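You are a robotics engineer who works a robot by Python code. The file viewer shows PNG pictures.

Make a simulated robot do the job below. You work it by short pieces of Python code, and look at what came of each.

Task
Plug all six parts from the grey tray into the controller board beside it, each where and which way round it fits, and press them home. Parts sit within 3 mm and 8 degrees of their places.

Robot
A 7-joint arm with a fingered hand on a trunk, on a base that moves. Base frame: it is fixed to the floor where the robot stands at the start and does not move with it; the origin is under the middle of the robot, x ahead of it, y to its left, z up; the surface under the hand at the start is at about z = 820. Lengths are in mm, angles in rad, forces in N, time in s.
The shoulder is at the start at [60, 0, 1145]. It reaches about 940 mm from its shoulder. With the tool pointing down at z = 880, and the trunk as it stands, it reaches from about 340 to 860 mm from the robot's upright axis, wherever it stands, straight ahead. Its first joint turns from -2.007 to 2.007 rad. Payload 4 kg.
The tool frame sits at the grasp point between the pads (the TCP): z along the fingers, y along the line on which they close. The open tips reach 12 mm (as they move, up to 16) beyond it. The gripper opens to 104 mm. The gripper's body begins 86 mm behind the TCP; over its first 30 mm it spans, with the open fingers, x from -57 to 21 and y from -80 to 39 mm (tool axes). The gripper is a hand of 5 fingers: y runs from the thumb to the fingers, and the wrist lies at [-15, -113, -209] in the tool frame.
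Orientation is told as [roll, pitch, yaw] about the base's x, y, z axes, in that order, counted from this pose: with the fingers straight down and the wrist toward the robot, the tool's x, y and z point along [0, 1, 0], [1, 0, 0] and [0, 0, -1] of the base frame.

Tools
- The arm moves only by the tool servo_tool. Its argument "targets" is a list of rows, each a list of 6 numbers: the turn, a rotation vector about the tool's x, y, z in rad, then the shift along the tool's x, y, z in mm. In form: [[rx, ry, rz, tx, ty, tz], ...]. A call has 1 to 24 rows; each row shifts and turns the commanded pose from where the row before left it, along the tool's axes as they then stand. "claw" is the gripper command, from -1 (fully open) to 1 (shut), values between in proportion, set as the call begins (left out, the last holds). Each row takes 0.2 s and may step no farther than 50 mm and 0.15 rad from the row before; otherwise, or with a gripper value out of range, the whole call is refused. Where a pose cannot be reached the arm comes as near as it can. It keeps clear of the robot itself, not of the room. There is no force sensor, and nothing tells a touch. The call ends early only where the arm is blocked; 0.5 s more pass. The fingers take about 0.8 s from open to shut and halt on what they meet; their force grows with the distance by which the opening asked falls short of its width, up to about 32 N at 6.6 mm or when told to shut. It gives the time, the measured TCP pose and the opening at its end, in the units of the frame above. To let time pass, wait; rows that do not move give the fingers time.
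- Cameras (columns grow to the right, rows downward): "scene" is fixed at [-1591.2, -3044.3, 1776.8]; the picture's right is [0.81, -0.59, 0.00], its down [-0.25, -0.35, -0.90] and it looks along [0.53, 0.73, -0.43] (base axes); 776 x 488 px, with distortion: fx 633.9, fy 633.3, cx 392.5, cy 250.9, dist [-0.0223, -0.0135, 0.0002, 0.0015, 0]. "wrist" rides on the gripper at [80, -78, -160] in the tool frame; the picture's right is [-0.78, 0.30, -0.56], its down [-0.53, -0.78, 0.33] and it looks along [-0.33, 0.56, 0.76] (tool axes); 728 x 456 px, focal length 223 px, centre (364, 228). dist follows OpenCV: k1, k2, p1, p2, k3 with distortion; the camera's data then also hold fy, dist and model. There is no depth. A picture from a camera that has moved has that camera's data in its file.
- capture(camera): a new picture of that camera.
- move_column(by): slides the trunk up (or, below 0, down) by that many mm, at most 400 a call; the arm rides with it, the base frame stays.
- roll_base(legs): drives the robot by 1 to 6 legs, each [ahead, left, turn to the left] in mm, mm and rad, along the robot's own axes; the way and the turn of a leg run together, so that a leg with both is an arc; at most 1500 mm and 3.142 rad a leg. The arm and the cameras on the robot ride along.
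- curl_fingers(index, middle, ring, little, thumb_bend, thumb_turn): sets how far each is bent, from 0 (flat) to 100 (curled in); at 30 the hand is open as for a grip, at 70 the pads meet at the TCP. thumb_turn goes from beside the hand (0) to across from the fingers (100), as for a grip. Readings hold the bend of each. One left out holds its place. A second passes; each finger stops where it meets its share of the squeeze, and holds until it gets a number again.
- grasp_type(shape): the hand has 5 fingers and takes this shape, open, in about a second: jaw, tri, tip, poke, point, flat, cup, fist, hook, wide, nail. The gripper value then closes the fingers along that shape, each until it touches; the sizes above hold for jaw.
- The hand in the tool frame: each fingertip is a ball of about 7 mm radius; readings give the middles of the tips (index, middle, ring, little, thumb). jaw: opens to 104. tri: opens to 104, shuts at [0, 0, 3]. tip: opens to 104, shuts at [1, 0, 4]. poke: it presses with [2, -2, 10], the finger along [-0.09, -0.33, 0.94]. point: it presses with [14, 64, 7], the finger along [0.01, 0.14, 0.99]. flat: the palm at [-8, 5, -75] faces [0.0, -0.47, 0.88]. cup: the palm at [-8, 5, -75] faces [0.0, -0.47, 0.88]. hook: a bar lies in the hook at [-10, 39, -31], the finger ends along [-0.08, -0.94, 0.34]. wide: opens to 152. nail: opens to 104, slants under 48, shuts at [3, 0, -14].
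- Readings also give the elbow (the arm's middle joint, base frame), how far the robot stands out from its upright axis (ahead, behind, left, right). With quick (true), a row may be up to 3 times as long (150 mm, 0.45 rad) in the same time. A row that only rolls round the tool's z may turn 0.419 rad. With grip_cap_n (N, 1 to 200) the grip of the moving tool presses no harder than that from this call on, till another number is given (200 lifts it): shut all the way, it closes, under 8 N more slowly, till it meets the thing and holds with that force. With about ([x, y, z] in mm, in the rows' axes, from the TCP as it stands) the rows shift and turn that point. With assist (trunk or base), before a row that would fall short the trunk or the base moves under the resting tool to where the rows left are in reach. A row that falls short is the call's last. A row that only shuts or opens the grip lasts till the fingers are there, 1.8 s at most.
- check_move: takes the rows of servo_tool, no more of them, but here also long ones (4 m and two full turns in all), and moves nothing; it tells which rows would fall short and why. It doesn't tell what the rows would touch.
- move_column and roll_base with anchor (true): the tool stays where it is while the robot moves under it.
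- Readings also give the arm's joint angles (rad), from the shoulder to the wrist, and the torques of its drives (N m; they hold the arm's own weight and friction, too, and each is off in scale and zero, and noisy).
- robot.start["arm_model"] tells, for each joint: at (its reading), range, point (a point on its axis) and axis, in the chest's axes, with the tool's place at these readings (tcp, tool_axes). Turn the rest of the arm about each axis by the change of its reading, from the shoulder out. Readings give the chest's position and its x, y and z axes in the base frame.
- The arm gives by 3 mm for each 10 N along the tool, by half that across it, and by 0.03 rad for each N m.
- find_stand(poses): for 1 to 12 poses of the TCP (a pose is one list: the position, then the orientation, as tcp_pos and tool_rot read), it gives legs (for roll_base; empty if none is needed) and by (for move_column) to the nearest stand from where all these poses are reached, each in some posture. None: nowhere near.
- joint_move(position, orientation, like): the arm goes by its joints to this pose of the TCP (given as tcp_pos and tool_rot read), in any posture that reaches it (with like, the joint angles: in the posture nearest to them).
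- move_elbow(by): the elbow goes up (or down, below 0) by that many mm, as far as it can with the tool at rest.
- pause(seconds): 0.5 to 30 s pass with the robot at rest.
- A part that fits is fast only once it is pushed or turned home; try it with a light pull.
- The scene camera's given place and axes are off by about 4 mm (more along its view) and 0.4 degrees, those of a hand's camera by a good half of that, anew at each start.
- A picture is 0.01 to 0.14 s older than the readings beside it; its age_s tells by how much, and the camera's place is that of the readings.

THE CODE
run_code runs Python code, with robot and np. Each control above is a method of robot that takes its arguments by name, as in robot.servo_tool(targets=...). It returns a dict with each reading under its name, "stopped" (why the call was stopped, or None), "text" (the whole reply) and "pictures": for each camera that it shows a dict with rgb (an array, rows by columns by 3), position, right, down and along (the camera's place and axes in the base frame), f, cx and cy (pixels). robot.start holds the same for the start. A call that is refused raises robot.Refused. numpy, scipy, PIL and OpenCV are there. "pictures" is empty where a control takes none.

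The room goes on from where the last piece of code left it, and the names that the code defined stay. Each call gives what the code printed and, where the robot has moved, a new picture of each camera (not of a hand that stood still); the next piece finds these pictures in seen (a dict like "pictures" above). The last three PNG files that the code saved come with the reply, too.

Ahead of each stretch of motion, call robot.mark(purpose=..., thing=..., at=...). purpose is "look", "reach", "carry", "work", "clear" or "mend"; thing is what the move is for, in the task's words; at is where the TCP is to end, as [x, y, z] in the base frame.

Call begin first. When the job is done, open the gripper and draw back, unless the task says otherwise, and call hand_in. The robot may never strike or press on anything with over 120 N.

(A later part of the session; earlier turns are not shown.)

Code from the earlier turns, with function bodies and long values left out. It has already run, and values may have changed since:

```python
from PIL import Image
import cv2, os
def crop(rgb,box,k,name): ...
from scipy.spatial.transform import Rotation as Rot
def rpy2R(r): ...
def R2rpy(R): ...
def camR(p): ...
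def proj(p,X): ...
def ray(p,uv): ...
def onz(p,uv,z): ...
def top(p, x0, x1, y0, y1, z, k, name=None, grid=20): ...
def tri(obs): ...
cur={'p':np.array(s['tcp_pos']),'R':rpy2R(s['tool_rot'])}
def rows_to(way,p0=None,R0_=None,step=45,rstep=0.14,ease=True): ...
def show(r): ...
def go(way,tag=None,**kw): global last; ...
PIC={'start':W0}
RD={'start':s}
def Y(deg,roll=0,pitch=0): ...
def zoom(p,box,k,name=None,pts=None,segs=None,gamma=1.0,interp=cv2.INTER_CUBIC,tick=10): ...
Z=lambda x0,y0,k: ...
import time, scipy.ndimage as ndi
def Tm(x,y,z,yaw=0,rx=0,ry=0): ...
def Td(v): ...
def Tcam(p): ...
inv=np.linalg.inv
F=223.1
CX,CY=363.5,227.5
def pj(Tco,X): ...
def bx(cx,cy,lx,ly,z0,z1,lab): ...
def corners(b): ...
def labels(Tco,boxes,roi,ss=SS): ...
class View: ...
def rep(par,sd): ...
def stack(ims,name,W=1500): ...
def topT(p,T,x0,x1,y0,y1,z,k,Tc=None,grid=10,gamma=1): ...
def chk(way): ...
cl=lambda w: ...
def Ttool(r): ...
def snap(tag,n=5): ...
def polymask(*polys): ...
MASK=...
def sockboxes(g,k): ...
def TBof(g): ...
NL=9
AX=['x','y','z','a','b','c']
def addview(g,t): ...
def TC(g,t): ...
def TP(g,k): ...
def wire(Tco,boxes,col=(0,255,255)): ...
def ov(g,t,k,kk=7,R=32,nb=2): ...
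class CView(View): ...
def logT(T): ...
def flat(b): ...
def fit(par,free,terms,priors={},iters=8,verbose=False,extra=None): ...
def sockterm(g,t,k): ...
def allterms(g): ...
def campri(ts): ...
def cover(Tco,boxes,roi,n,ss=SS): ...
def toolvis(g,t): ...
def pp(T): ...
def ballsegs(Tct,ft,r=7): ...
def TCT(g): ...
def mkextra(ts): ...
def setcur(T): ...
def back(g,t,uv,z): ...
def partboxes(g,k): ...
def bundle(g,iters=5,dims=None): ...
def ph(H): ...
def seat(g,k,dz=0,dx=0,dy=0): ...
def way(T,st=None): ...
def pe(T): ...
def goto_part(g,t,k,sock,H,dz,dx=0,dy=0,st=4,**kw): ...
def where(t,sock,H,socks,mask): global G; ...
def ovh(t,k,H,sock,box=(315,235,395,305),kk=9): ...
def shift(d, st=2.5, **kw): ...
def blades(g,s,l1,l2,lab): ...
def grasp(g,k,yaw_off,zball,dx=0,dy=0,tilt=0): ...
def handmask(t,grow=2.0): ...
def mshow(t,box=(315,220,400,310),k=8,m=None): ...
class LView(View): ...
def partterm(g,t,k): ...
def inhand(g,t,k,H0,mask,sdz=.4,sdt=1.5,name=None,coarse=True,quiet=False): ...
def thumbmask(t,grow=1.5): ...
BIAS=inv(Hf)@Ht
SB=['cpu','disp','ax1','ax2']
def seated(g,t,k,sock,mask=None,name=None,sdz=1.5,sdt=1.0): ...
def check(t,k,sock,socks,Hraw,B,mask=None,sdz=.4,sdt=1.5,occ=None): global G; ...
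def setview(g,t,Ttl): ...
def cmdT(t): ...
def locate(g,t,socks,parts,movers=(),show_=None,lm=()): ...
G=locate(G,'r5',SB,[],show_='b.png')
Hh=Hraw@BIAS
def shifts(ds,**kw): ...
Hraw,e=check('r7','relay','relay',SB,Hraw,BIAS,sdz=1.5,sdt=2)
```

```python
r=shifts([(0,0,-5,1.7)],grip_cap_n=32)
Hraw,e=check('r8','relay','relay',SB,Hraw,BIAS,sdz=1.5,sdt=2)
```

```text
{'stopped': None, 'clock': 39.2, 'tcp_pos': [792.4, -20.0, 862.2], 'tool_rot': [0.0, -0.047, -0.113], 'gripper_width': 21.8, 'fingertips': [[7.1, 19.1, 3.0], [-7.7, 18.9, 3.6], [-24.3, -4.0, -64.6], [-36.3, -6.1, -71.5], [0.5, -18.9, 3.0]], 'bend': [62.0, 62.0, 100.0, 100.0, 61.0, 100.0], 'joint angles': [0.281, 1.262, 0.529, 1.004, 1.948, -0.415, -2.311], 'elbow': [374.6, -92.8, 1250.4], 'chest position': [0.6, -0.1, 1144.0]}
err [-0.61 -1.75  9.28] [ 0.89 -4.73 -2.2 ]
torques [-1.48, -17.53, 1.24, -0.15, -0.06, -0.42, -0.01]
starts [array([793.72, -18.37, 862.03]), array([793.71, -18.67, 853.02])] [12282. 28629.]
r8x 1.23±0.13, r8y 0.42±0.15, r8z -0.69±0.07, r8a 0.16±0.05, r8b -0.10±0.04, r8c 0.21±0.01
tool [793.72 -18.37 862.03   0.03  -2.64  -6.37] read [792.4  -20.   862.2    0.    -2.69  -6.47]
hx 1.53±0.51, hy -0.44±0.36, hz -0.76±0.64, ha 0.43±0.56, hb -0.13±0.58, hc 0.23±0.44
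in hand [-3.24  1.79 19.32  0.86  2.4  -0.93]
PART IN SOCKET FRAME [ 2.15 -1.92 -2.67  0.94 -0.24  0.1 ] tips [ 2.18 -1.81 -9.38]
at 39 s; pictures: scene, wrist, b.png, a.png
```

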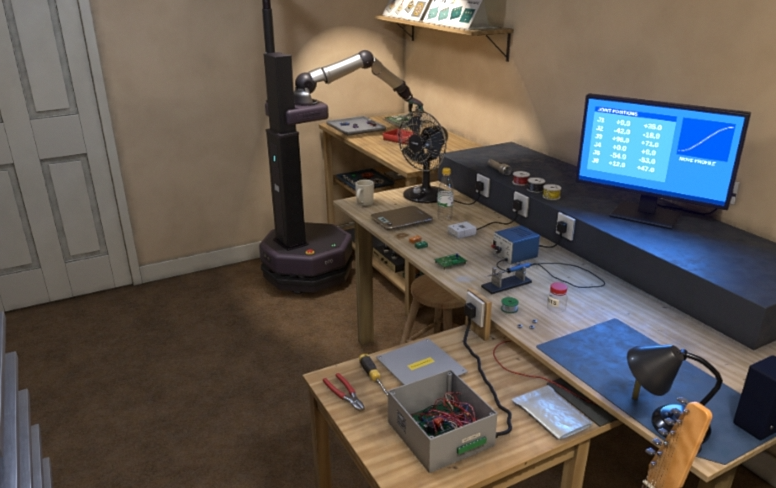

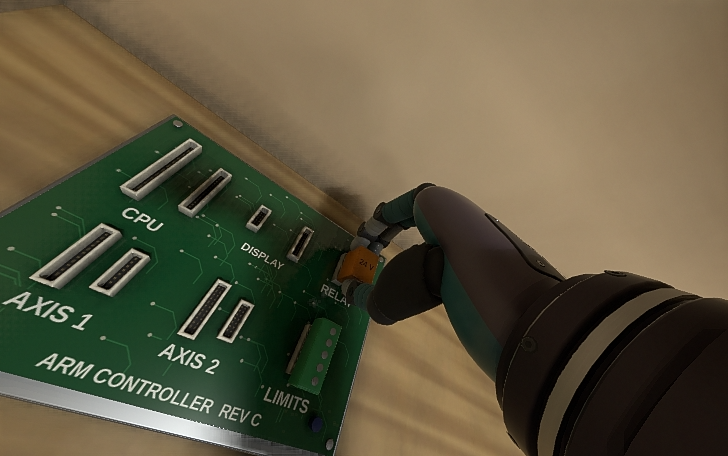

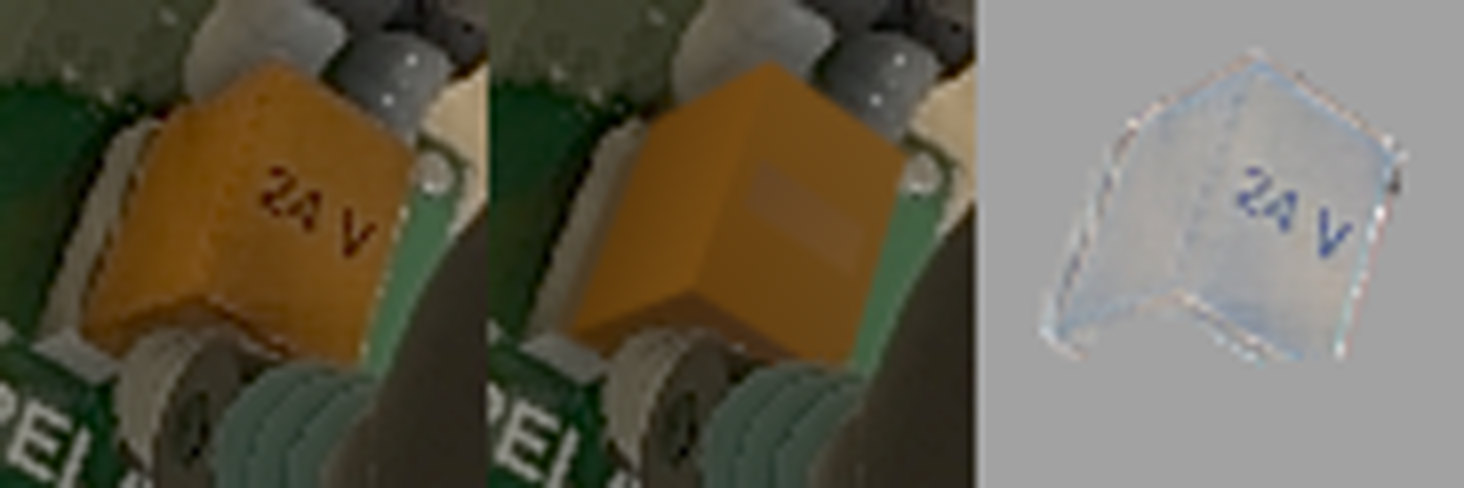

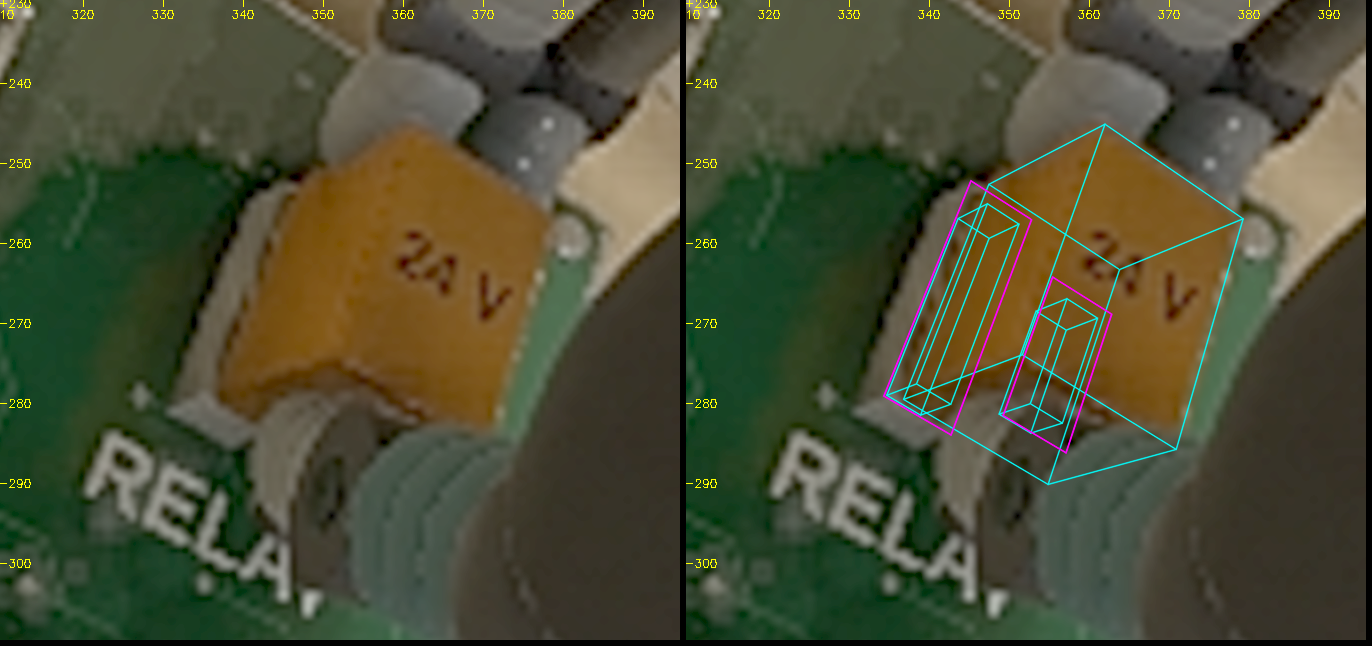

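```python
def height(t,k,sock,z0,mask=None,name=None,lat=.25):
    g=dict(G); g.update({'h'+a:0. for a in AX}); g['hz']=z0; Tco=inv(TC(G,t))@seat(G,sock); mask=thumbmask(t) if mask is None else mask
    fn=lambda g:(Tco@Td([g['h'+a] for a in AX]),partboxes(g,k))
    fr_={'h'+a:(.3 if a in 'xyz' else .8) for a in AX}; pr_={'hx':(0,lat/3),'hy':(0,lat/3),'hz':(z0,5),'ha':(0,.5),'hb':(0,.5),'hc':(0,1)}
    for rnd in range(4):
        V=LView(PIC[t],*fn(g),NL,mask); g,sd=fit(g,fr_,[(V,fn)],pr_,iters=6)
    if name: Image.fromarray(V.pair(8)).save(name)
    print(t,'height',end=' '); rep(g,sd); return g['hz']
r=shifts([(0,0,-4,2)])
Hraw,e=check('r9','relay','relay',SB,Hraw,BIAS,sdz=1.5,sdt=2)
for t,z in(('r6',5),('r7',4),('r8',1.5),('r9',1)): height(t,'relay','relay',z)
```

```text
{'stopped': None, 'clock': 39.9, 'tcp_pos': [792.5, -20.0, 861.7], 'tool_rot': [-0.001, -0.049, -0.113], 'gripper_width': 22.0, 'fingertips': [[7.1, 19.1, 3.0], [-7.7, 18.9, 3.6], [-24.3, -4.0, -64.6], [-36.3, -6.1, -71.5], [0.2, -17.4, 1.8]], 'bend': [62.0, 62.0, 100.0, 100.0, 61.0, 100.0], 'joint angles': [0.281, 1.265, 0.529, 1.0, 1.944, -0.414, -2.309], 'elbow': [383.2, -92.3, 1250.1], 'chest position': [0.4, 0.8, 1144.8]}
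err [-0.51 -1.75 12.78] [-0.32 -6.61 -2.24]
torques [-1.67, -12.65, 0.55, 1.38, 0.08, -0.77, -0.09]
starts [array([793.89, -18.31, 861.63]), array([792.61, -19.12, 853.63])] [12847. 31025.]
r9x 0.24±0.13, r9y -1.23±0.15, r9z 0.64±0.07, r9a 0.06±0.05, r9b 0.02±0.04, r9c 0.15±0.01
tool [793.89 -18.31 861.63   0.    -2.73  -6.35] read [792.5  -20.   861.7   -0.06  -2.81  -6.47]
hx 0.33±0.46, hy -0.20±0.34, hz 0.08±0.61, ha -0.10±0.53, hb -0.17±0.56, hc 0.37±0.43
in hand [-3.44  2.13 19.27  0.79  2.22 -0.56]
PART IN SOCKET FRAME [ 2.67 -2.04 -2.99  0.81 -0.51  0.49] tips [ 2.73 -1.95 -9.71]
r6 height hx 0.03±0.07, hy 0.04±0.07, hz 5.61±0.18, ha 0.12±0.29, hb 0.74±0.32, hc 0.75±0.31
r7 height hx -0.03±0.08, hy -0.06±0.07, hz 4.12±0.18, ha 0.40±0.31, hb -0.31±0.34, hc 0.02±0.34
r8 height hx -0.02±0.08, hy -0.06±0.07, hz 0.71±0.19, ha 0.67±0.33, hb 0.06±0.34, hc -0.41±0.36
r9 height hx 0.00±0.08, hy -0.02±0.07, hz 0.79±0.19, ha 0.41±0.33, hb -0.02±0.35, hc -0.24±0.36
at 40 s; pictures: scene, wrist, b.png, a.png
```

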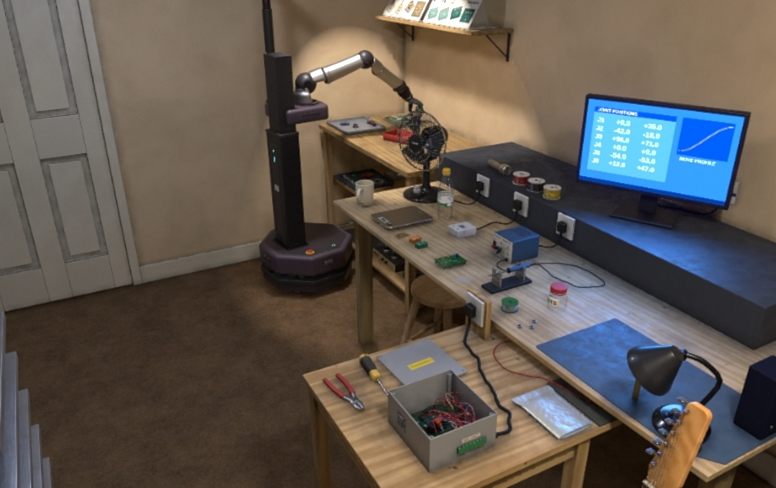

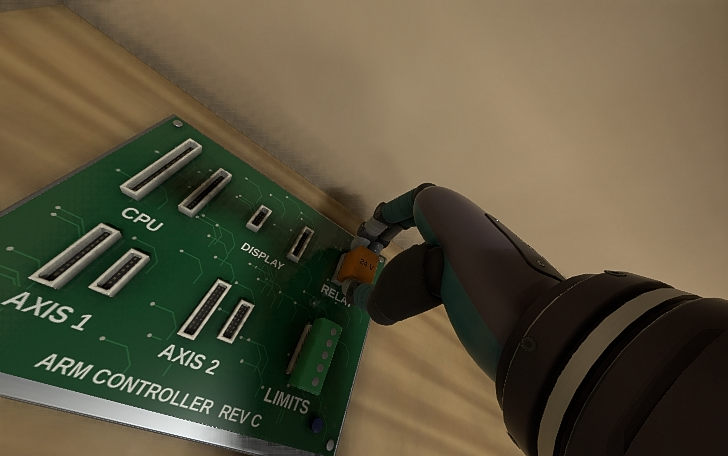

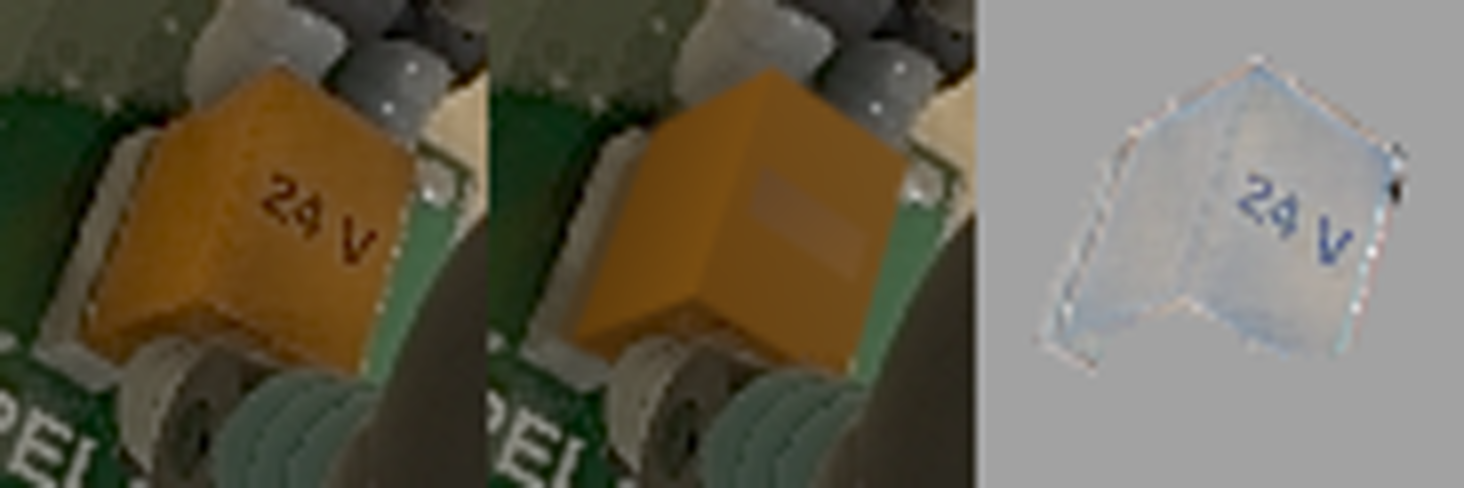

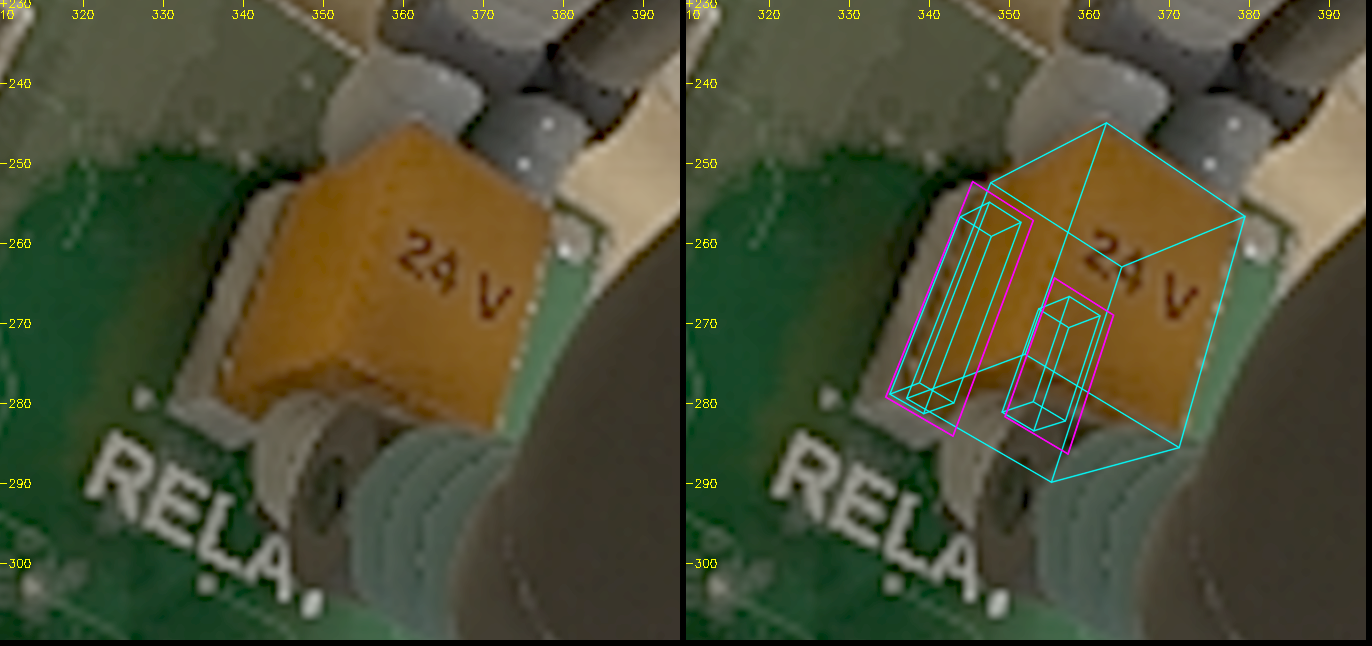

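```python
robot.mark(purpose='clear',thing='relay in RELAY',at=(cur['p']+[0,0,50]).tolist())
r=shifts([(0,0,12.3,4.5)])
r=robot.servo_tool(targets=[[0]*6],claw=cl(42)); last=r; show(r)
snap('r10')
```

```text
{'stopped': None, 'clock': 40.8, 'tcp_pos': [792.4, -20.1, 862.6], 'tool_rot': [-0.003, -0.042, -0.115], 'gripper_width': 21.8, 'fingertips': [[7.1, 19.1, 3.0], [-7.7, 18.9, 3.6], [-24.3, -4.0, -64.6], [-36.3, -6.1, -71.5], [-0.3, -17.1, 3.2]], 'bend': [61.0, 61.0, 100.0, 100.0, 61.0, 100.0], 'joint angles': [0.286, 1.258, 0.539, 1.007, 1.948, -0.424, -2.318], 'elbow': [382.2, -92.8, 1253.0], 'chest position': [2.4, -0.1, 1145.4]}
err [-0.61 -1.85  1.38] [-1.52  0.57 -4.33]
torques [0.06, -28.01, 2.91, -3.62, -0.28, 0.18, 0.02]
{'stopped': None, 'clock': 42.3, 'tcp_pos': [792.0, -18.9, 860.9], 'tool_rot': [-0.002, -0.043, -0.114], 'gripper_width': 43.0, 'fingertips': [[8.6, 27.8, 3.7], [-9.1, 28.7, 4.1], [-25.4, -6.3, -56.4], [-37.4, -8.4, -63.1], [0.1, -30.3, 2.6]], 'bend': [54.0, 54.0, 95.0, 97.0, 52.0, 100.0], 'joint angles': [0.284, 1.257, 0.531, 1.012, 1.943, -0.415, -2.306], 'elbow': [379.6, -92.1, 1250.4], 'chest position': [4.6, 0.1, 1144.3]}
at 42 s; pictures: scene, wrist
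```

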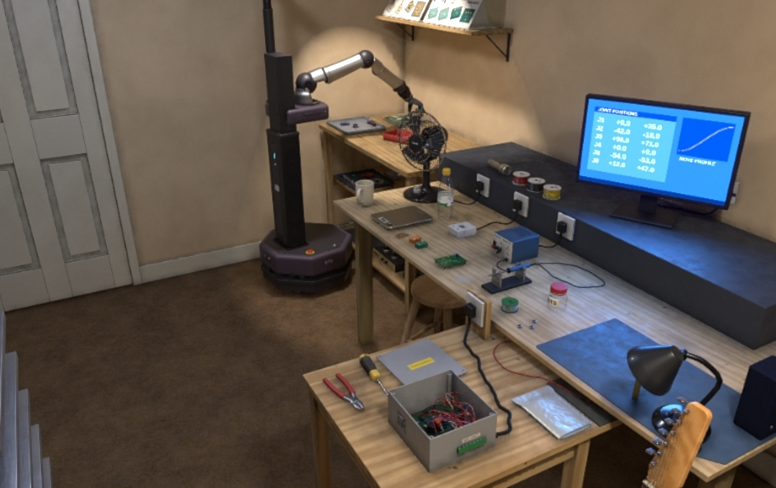

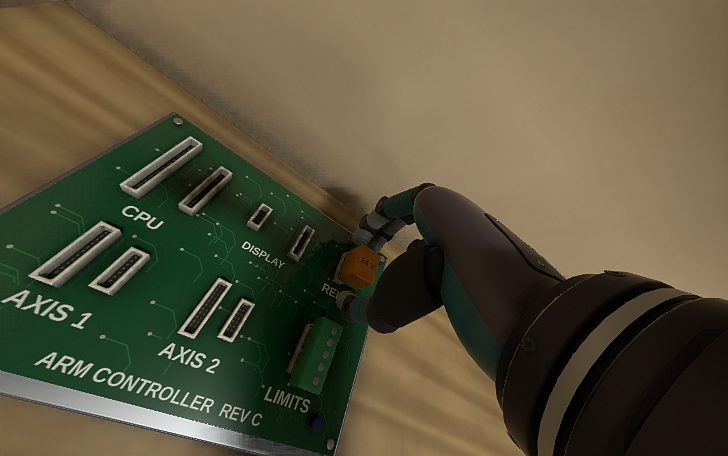

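```python
SEATED={'term':'lim','relay':'relay'}
def occ(t,g=None,grow=3,skip=()):
    g=g or G; m=np.zeros((456,728),bool)
    for k,sk in SEATED.items():
        if k in skip: continue
        Tco=inv(TC(g,t))@seat(g,sk,.7); pts=np.concatenate([corners(b) for b in partboxes(g,k)])
        if (pts@Tco[2,:3]+Tco[2,3]).min()<30: continue
        m|=polymask(cv2.convexHull(pj(Tco,pts).astype(np.float32))[:,0])
    return ndi.binary_dilation(m,iterations=grow)
MASK['r10']=handmask('r10'); G=locate(G,'r10',SB,[]); height('r10','relay','relay',.7)
Image.fromarray(topT(PIC['r9'],TBof(G),-95,20,-115,115,-G['sh'],6,TC(G,'r9'))).save('a.png')
Image.fromarray(topT(PIC['t7'],TBof(G),-95,20,-115,115,-G['sh'],6,TC(G,'t7'))).save('b.png')
```

```text
starts [array([793.44, -18.41, 860.24]), array([793.44, -18.41, 860.25])] [12934. 12938.]
r10x 0.94±0.13, r10y -0.65±0.15, r10z -0.24±0.07, r10a 0.12±0.05, r10b -0.07±0.04, r10c 0.14±0.01
tool [793.44 -18.41 860.24  -0.05  -2.4   -6.32] read [792.   -18.9  860.9   -0.11  -2.46  -6.53]
r10 height hx 0.05±0.07, hy 0.01±0.07, hz 0.79±0.17, ha -0.11±0.31, hb 0.50±0.29, hc -0.01±0.32
at 42 s; pictures: a.png, b.png
```

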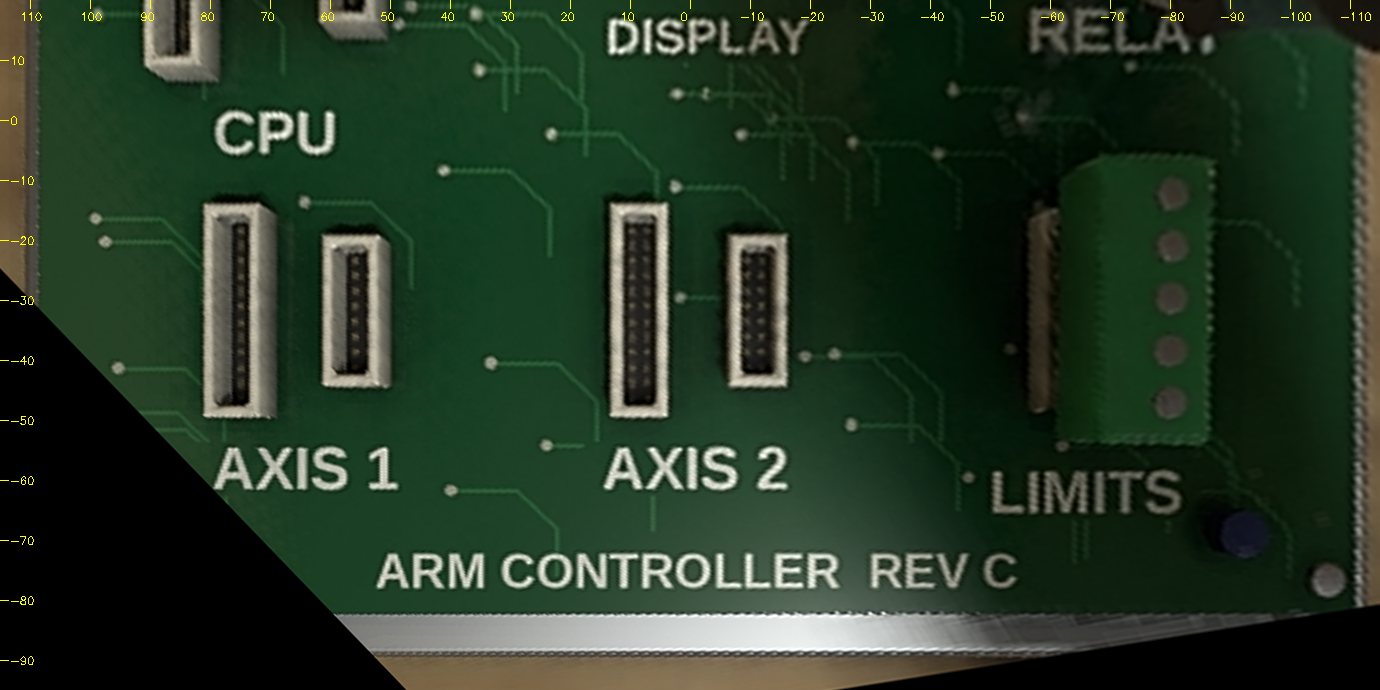

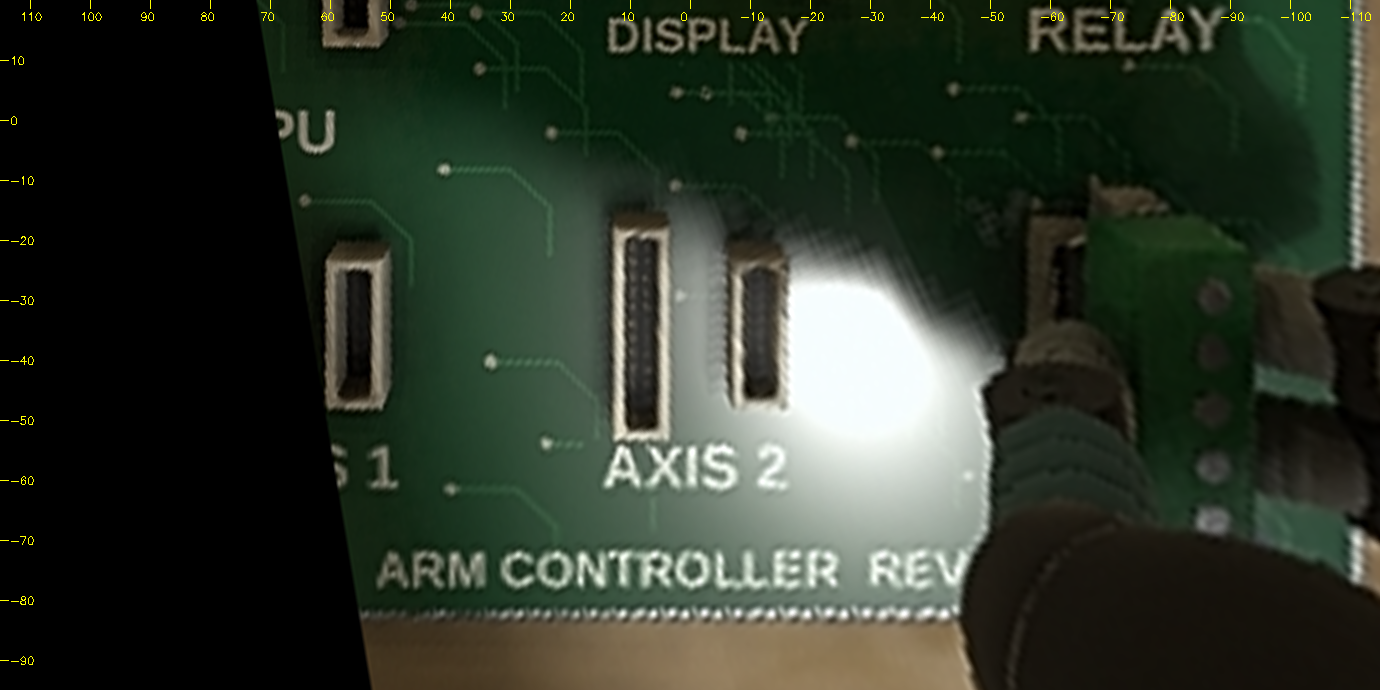

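```python
PATCH={'ax1':((-64,-52,46,82),['r4','r5']),'ax2':((-64,-52,-19,17),['r4','r5','r6','r7']),'lim':((-68,-56,-84,-48),['r4','r5','r6']),
 'arm1':((-80.5,-69.5,15,55),['r4','r5','r6','r7']),'arm2':((-80.5,-69.5,-20,15),['r4','r5','r6','r7']),'arm3':((-80.5,-69.5,-57,-20),['r4','r5','r6','r7']),
 'cpu':((-8,4,56,82),['r4','r5','r6','r7']),'disp':((8,20,-22,16),['t7','t8','t9']),'relay':((9,21,-91,-54),['t7','t8']),
 'via1':((-12,12,18,45),['r4','r5','r6']),'via2':((-10,8,-47,5),['t7','t8','r4'])}
KT=5; TEX={}
for n,((x0,x1,y0,y1),ts) in PATCH.items():
    xs=np.arange(x0-3,x1+3,1/KT); ys=np.arange(y0-3,y1+3,1/KT); Xx,Yy=np.meshgrid(xs,ys); a=[]
    for t in ts:
        uv=pj(inv(TC(G,t))@TBof(G),np.stack([Xx,Yy,np.full_like(Xx,-G['sh'])],-1)).astype(np.float32)
        a.append(cv2.remap(PIC[t]['rgb'][...,[0,2]].astype(np.float32).mean(2),uv[...,0],uv[...,1],cv2.INTER_CUBIC))
    a=np.mean(a,0); bgd=ndi.gaussian_filter(ndi.grey_opening(ndi.gaussian_filter(a,1.5),size=(21,21)),6); a=a-bgd; TEX[n]=(a/np.percentile(a,99)).astype(np.float32)
class TView:
    def __init__(s,t,n,Tco,z):
        s.n_=n; x0,x1,y0,y1=PATCH[n][0]; s.o=(x0-3,y0-3); s.z=z; s.n=0
        C4=np.array([[x0,y0,z],[x1,y0,z],[x1,y1,z],[x0,y1,z]]); s.ok=(C4@Tco[2,:3]+Tco[2,3]).min()>40
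        if not s.ok: return
        uv=pj(Tco,C4); m=polymask(uv)&~MASK[t]; s.ok=m.sum()>80
        if not s.ok: return
        vv,uu=np.nonzero(m); s.roi=(uu.min(),vv.min(),uu.max()+1,vv.max()+1); s.m=m[vv.min():vv.max()+1,uu.min():uu.max()+1]; s.I=PIC[t]['rgb'][vv.min():vv.max()+1,uu.min():uu.max()+1].astype(np.float32)
        s.y=PIC[t]['rgb'][m].astype(float); s.w=np.ones(len(uu)); u=(uu-uu.mean())/(uu.std()+1); v=(vv-vv.mean())/(vv.std()+1); s.P=np.stack([u*0+1,u,v,u*u,v*v,u*v],1)
        off=np.array([[-.125,-.375],[.375,-.125],[.125,.375],[-.375,.125]])
        s.d=np.stack([(uu[:,None]+off[:,0]-CX)/F,(vv[:,None]+off[:,1]-CY)/F,np.ones((len(uu),4))],-1)
    def res(s,Tco,boxes,refit=False):
        Toc=inv(Tco); d=s.d@Toc[:3,:3].T; X=Toc[:3,3]+d*((s.z-Toc[2,3])/d[...,2])[...,None]
        T=ndi.map_coordinates(TEX[s.n_],[(X[...,1]-s.o[1])*KT,(X[...,0]-s.o[0])*KT],order=1,mode='nearest').mean(1)
        A=np.concatenate([s.P,s.P[:,:3]*T[:,None]],1)
        for it in range(3 if refit else 1):
            Aw=A*s.w[:,None]**2; s.col=np.linalg.solve(Aw.T@A+1e-3*np.eye(9),Aw.T@s.y); r=A@s.col-s.y
            if refit:
                e=np.linalg.norm(r,axis=1); s.sig=max(10,2*np.median(e)); s.w=1/np.sqrt(1+(e/(2*s.sig))**2)
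        s.A=A; return (r*s.w[:,None]).ravel()/s.sig
    pair=View.pair
def texterm(n):
    def f(g,t):
        x0,x1,y0,y1=PATCH[n][0]; z=-G['sh']; b=[(np.array([x0,y0,z]),np.array([x1,y1,z+.01]),1)]
        fn=lambda g:(inv(TC(g,t))@TBof(g),b); V=TView(t,n,fn(g)[0],z); V.name=(t,n); return (V,fn) if V.ok else None
    return f
LM=[texterm(n) for n in PATCH]
g=locate(dict(G),'t9',[],[],lm=LM); print(pp(toolvis(G,'t9')))
g=locate(dict(G),'r10',[],[],lm=LM); print(pp(toolvis(G,'r10')))
setcur(toolvis(G,'r10'))
Tg=grasp(G,'drv2',90,10.0); print(pp(Tg)); q=Tg[:3,3]; p0=cur['p'].copy()
r=go([(p0+[0,0,24],cur['R'],10)])
robot.mark(purpose='reach',thing='nearer purple axis driver',at=q.tolist())
r=go([(p0+[-15,6,42],Y(-6.5),25),(q+[35,-13,50],Y(6),42),(q+[5,-2,36],Tg[:3,:3],22),(q+[0,0,22],Tg[:3,:3],8)],claw=cl(32))
snap('d1')
```

```text
starts [array([726.18,  -4.74, 861.88]), array([726.18,  -4.74, 861.88])] [2658. 2658.]
t9x 0.88±0.11, t9y 0.11±0.13, t9z -0.77±0.07, t9a -0.20±0.04, t9b 0.09±0.03, t9c 0.03±0.01
tool [726.18  -4.74 861.88  -0.01  -0.25 -95.83] read [725.1   -5.3  861.2    0.17  -0.29 -95.91]
[726.18  -4.62 861.79   0.14  -0.18 -95.89]
starts [array([793.42, -18.37, 860.5 ]), array([793.43, -18.37, 860.51])] [6978. 6977.]
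r10x 0.72±0.07, r10y -0.45±0.05, r10z -0.16±0.01, r10a 0.05±0.02, r10b -0.14±0.02, r10c 0.15±0.00
tool [793.43 -18.37 860.51  -0.1   -2.48  -6.31] read [792.   -18.9  860.9   -0.11  -2.46  -6.53]
[793.44 -18.41 860.24  -0.05  -2.4   -6.32]
[439.41 114.89 843.2    0.     0.     7.13]
{'stopped': None, 'clock': 43.3, 'tcp_pos': [791.4, -18.9, 885.3], 'tool_rot': [-0.002, -0.043, -0.112], 'gripper_width': 43.0, 'fingertips': [[8.6, 27.8, 3.7], [-9.1, 28.7, 4.1], [-24.6, -6.7, -55.0], [-36.6, -8.5, -62.7], [0.1, -30.3, 2.6]], 'bend': [54.0, 54.0, 95.0, 96.0, 52.0, 100.0], 'joint angles': [0.302, 1.216, 0.565, 1.031, 1.958, -0.45, -2.334], 'elbow': [374.9, -96.5, 1266.1], 'chest position': [4.5, 0.1, 1144.3]}
err [-2.04 -0.49  1.06] [-1.3  -0.9  -1.75]
{'stopped': None, 'clock': 46.7, 'tcp_pos': [436.2, 113.3, 864.4], 'tool_rot': [-0.005, -0.006, 0.122], 'gripper_width': 31.9, 'fingertips': [[8.0, 23.0, 3.7], [-9.3, 22.8, 3.9], [-24.6, -6.7, -55.0], [-36.6, -8.5, -62.7], [-0.1, -23.9, 3.7]], 'bend': [58.0, 58.0, 95.0, 96.0, 58.0, 100.0], 'joint angles': [0.319, 0.831, 0.675, 2.299, 0.665, -0.7, -0.808], 'elbow': [303.4, -79.9, 1382.9], 'chest position': [2.2, -1.6, 1143.8]}
err [-3.21 -1.59 -0.8 ] [-4.22 -6.57 -2.37]
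at 47 s; pictures: scene, wrist
```

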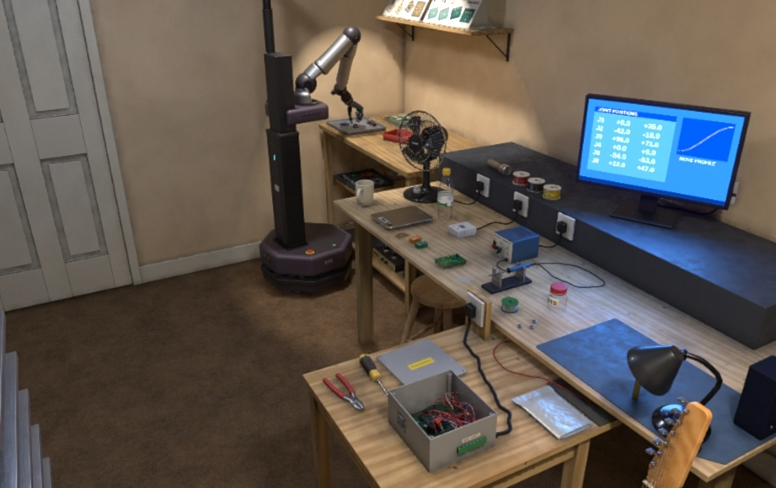

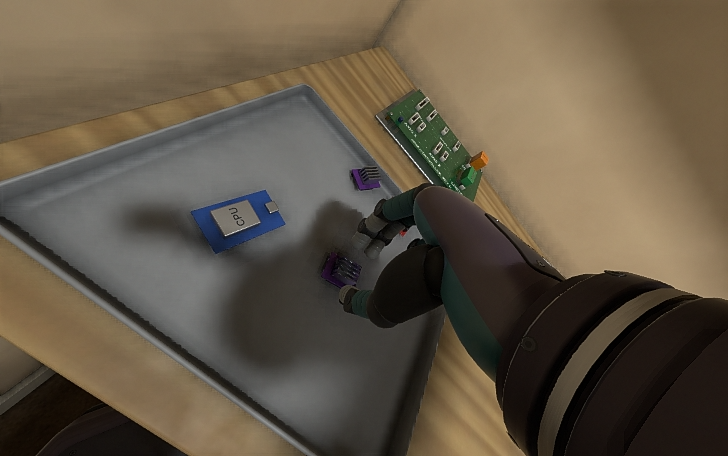

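```python
MASK['d1']=handmask('d1')
g=locate(dict(G),'d1',SB,['drv1','cpu'],['drv2'],show_='b.png'); print(G['drv2X'],G['drv2Y'],G['drv2A'])
assert np.hypot(g['drv2X']-G['drv2X'],g['drv2Y']-G['drv2Y'])<1.5
G=locate(G,'d1',SB,['drv1','cpu','drv2'])
setcur(toolvis(G,'d1'))
Tg=grasp(G,'drv2',90,10.0); q=Tg[:3,3]
r=go([(q+[0,0,15],Tg[:3,:3],8),(q,Tg[:3,:3],6)])
snap('d2',8); MASK['d2']=thumbmask('d2')|polymask([(345,190),(420,180),(420,235),(390,243),(350,236)]); G=locate(G,'d2',SB,['drv1','cpu','drv2'])
print(ph(inv(toolvis(G,'d2'))@TP(G,'drv2')))
zoom(PIC['d2'],(310,215,410,315),9,'a.png',gamma=.5);
```

```text
starts [array([436.79, 114.81, 864.47]), array([436.78, 114.81, 864.52])] [3212. 3266.]
d1x -1.07±0.11, d1y -0.40±0.24, d1z -0.01±0.26, d1a 0.03±0.07, d1b 0.06±0.04, d1c -0.02±0.01, drv2X 438.83±0.13, drv2Y 114.45±0.19, drv2A -83.05±0.66
tool [436.79 114.81 864.47  -0.18  -0.17   6.97] read [436.2  113.3  864.4   -0.29  -0.34   6.99]
438.8660187430633 114.41633221091143 -82.87476915203356
starts [array([436.79, 114.81, 864.49]), array([436.8, 114.8, 864.5])] [3215. 3212.]
d1x -1.05±0.10, d1y -0.42±0.23, d1z 0.03±0.21, d1a 0.03±0.06, d1b 0.07±0.04, d1c -0.01±0.01
tool [436.8  114.8  864.5   -0.18  -0.16   6.97] read [436.2  113.3  864.4   -0.29  -0.34   6.99]
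{'stopped': None, 'clock': 47.8, 'tcp_pos': [440.5, 115.7, 842.7], 'tool_rot': [0.003, 0.004, 0.131], 'gripper_width': 31.9, 'fingertips': [[8.0, 23.0, 3.7], [-9.3, 22.8, 3.9], [-24.6, -6.7, -55.0], [-36.6, -8.5, -62.7], [-0.1, -23.9, 3.7]], 'bend': [58.0, 58.0, 95.0, 96.0, 58.0, 100.0], 'joint angles': [0.312, 0.913, 0.651, 2.269, 0.6, -0.728, -0.794], 'elbow': [327.6, -85.2, 1360.2], 'chest position': [2.3, -1.7, 1143.8]}
err [ 1.09  0.81 -0.5 ] [2.47 4.35 6.64]
starts [array([439.01, 115.55, 842.58]), array([439.02, 115.55, 842.58])] [3488. 3490.]
d2x -0.53±0.08, d2y 0.01±0.18, d2z 0.70±0.16, d2a 0.13±0.06, d2b -0.02±0.03, d2c -0.02±0.01
tool [439.01 115.55 842.58   0.14   0.25   7.49] read [440.5  115.7  842.7    0.17   0.23   7.51]
[ -1.14  -0.24  11.98   0.25  -0.13 -90.37]
at 48 s; pictures: scene, wrist, b.png, a.png
```

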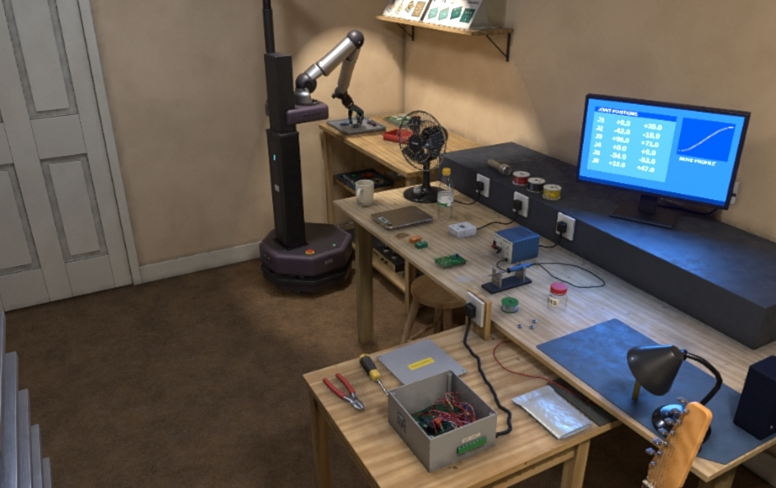

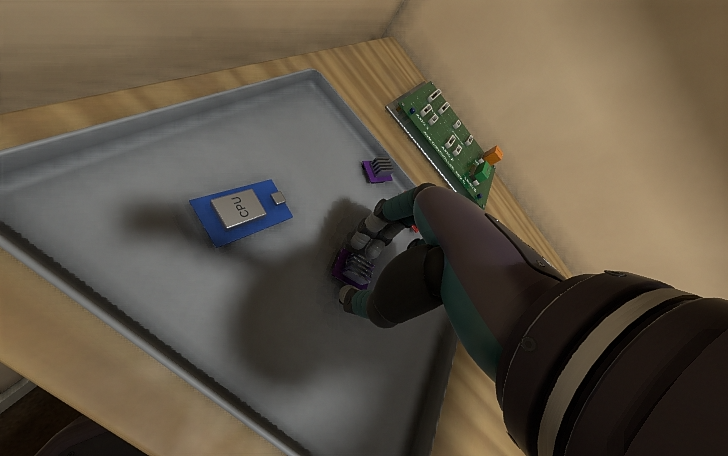

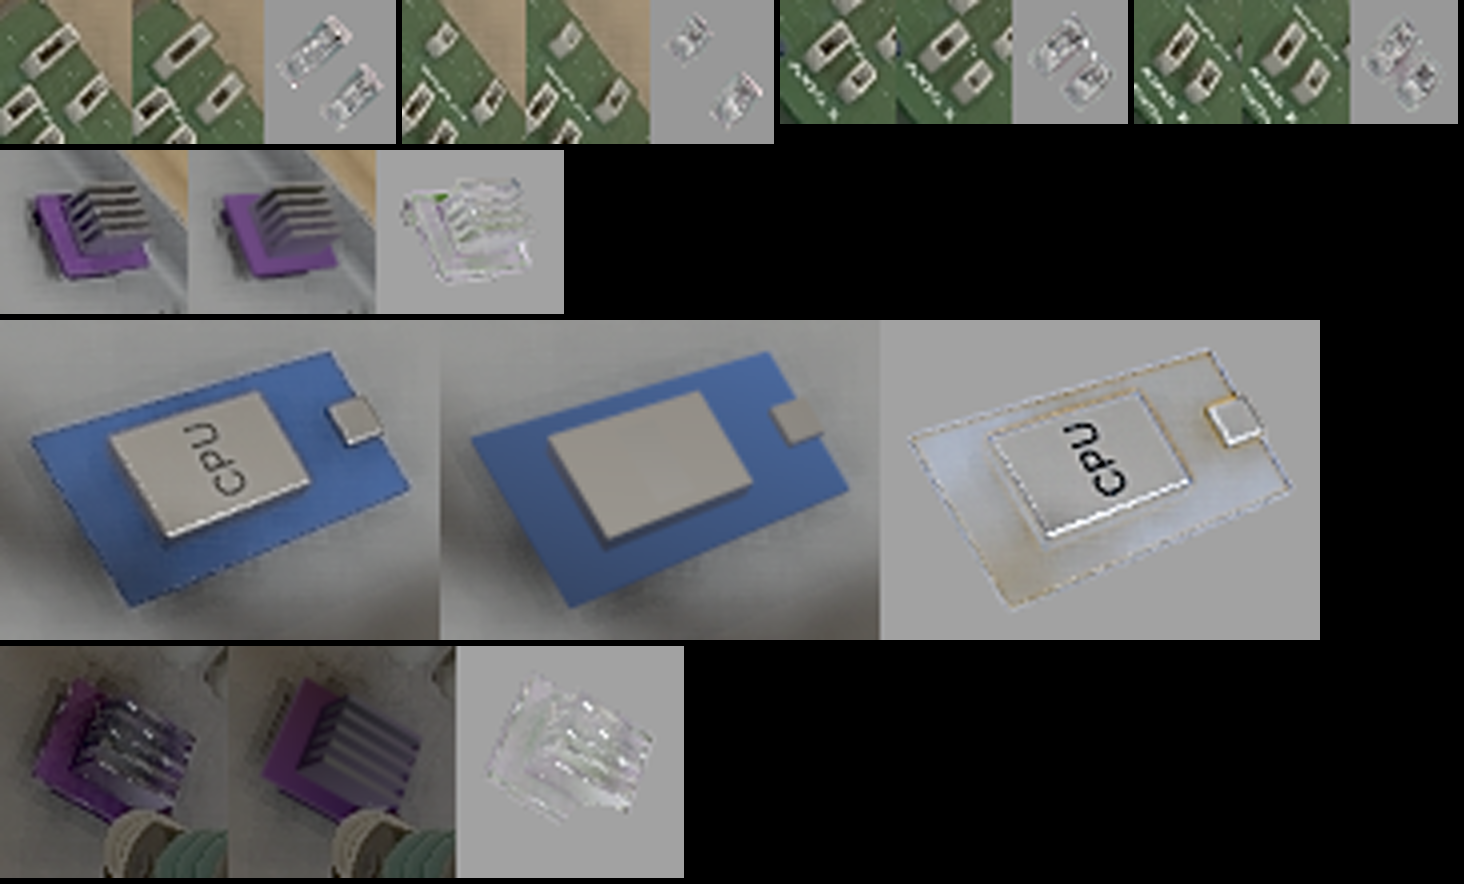

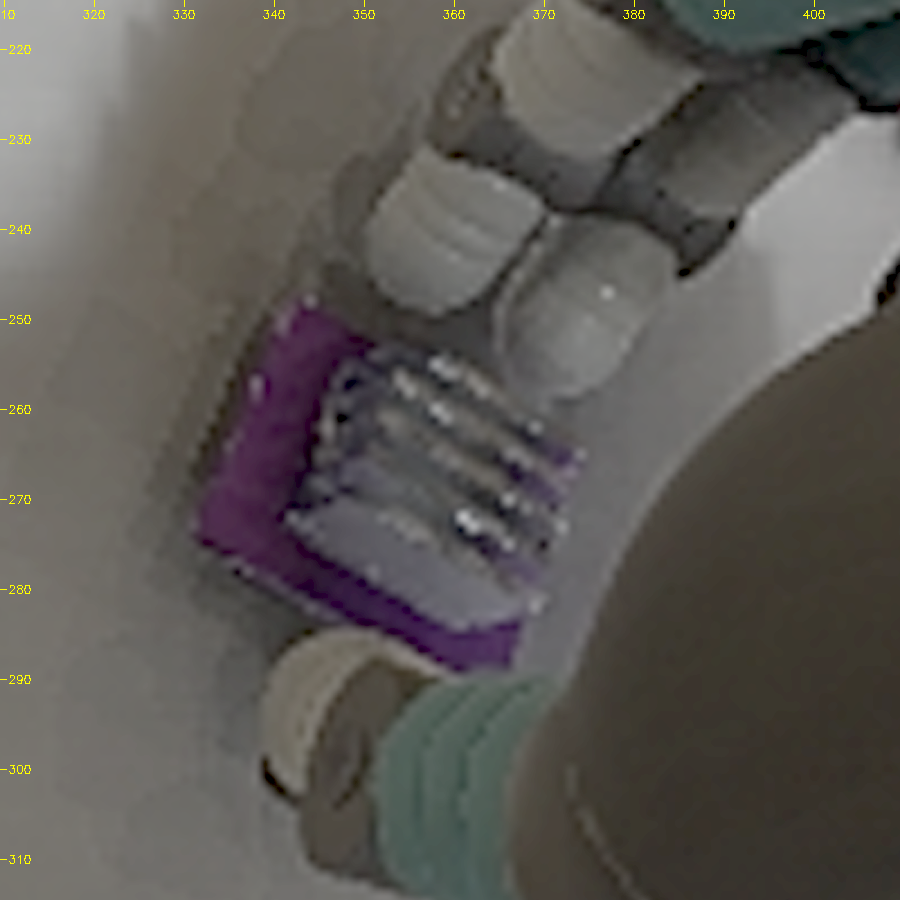

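```python
r=robot.servo_tool(targets=[[0]*6],claw=1,grip_cap_n=20); last=r; show(r)
snap('d3',10); MASK['d3']=handmask('d3'); G=locate(G,'d3',SB,['drv1','cpu'])
Ht=inv(toolvis(G,'d2'))@TP(G,'drv2'); md=thumbmask('d3')
print('bias',pe(inv(inhand(G,'d2','drv2',Ht,md|thumbmask('d2'),sdz=.3,sdt=1,coarse=False))@Ht))
Hraw=inhand(G,'d3','drv2',inv(toolvis(G,'d3'))@TP(G,'drv2'),md,sdz=.3,sdt=1,name='b.png'); print(ph(Hraw))
ims=[zoom(PIC['d3'],(320,230,390,300),9,gamma=.5)]
for t in('t4','t2'):
    Tco=inv(TC(G,t))@TP(G,'drv2'); c=pj(Tco,[0,8,0]); b=partboxes(G,'drv2')[-2]
    ims.append(zoom(PIC[t],(c[0]-28,c[1]-28,c[0]+28,c[1]+28),11,gamma=.6,pts=pj(Tco,corners(b)[::2])))
stack(ims,'a.png')
```

```text
{'stopped': None, 'clock': 49.1, 'tcp_pos': [439.2, 114.6, 843.1], 'tool_rot': [0.003, 0.002, 0.129], 'gripper_width': 16.6, 'fingertips': [[9.3, 12.3, 5.5], [-9.1, 17.4, 3.7], [-24.6, -6.7, -55.0], [-36.6, -8.5, -62.7], [0.1, -19.3, 3.4]], 'bend': [65.0, 61.0, 95.0, 96.0, 62.0, 100.0], 'joint angles': [0.314, 0.911, 0.651, 2.269, 0.602, -0.728, -0.794], 'elbow': [324.2, -84.2, 1357.8], 'chest position': [2.1, -1.7, 1143.8]}
starts [array([439.27, 115.59, 843.2 ]), array([439.29, 115.59, 843.18])] [3200. 3199.]
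d3x -0.09±0.09, d3y -0.12±0.20, d3z 0.84±0.21, d3a 0.12±0.06, d3b 0.00±0.04, d3c -0.10±0.01
tool [439.29 115.59 843.18   0.21   0.13   7.45] read [439.2  114.6  843.1    0.17   0.11   7.39]
hx -0.09±0.23, hy -0.06±0.23, hz 0.01±0.29, ha -0.13±0.68, hb 0.54±0.64, hc -0.12±0.61
bias [ 0.09  0.06 -0.01  0.13 -0.54  0.12]
hx -1.10±0.28, hy -1.75±0.24, hz -0.03±0.29, ha -0.96±0.71, hb 0.49±0.81, hc 6.19±0.80
[ -0.04  -2.28  12.62  -0.82   0.32 -84.14]
at 49 s; pictures: scene, wrist, b.png, a.png
```

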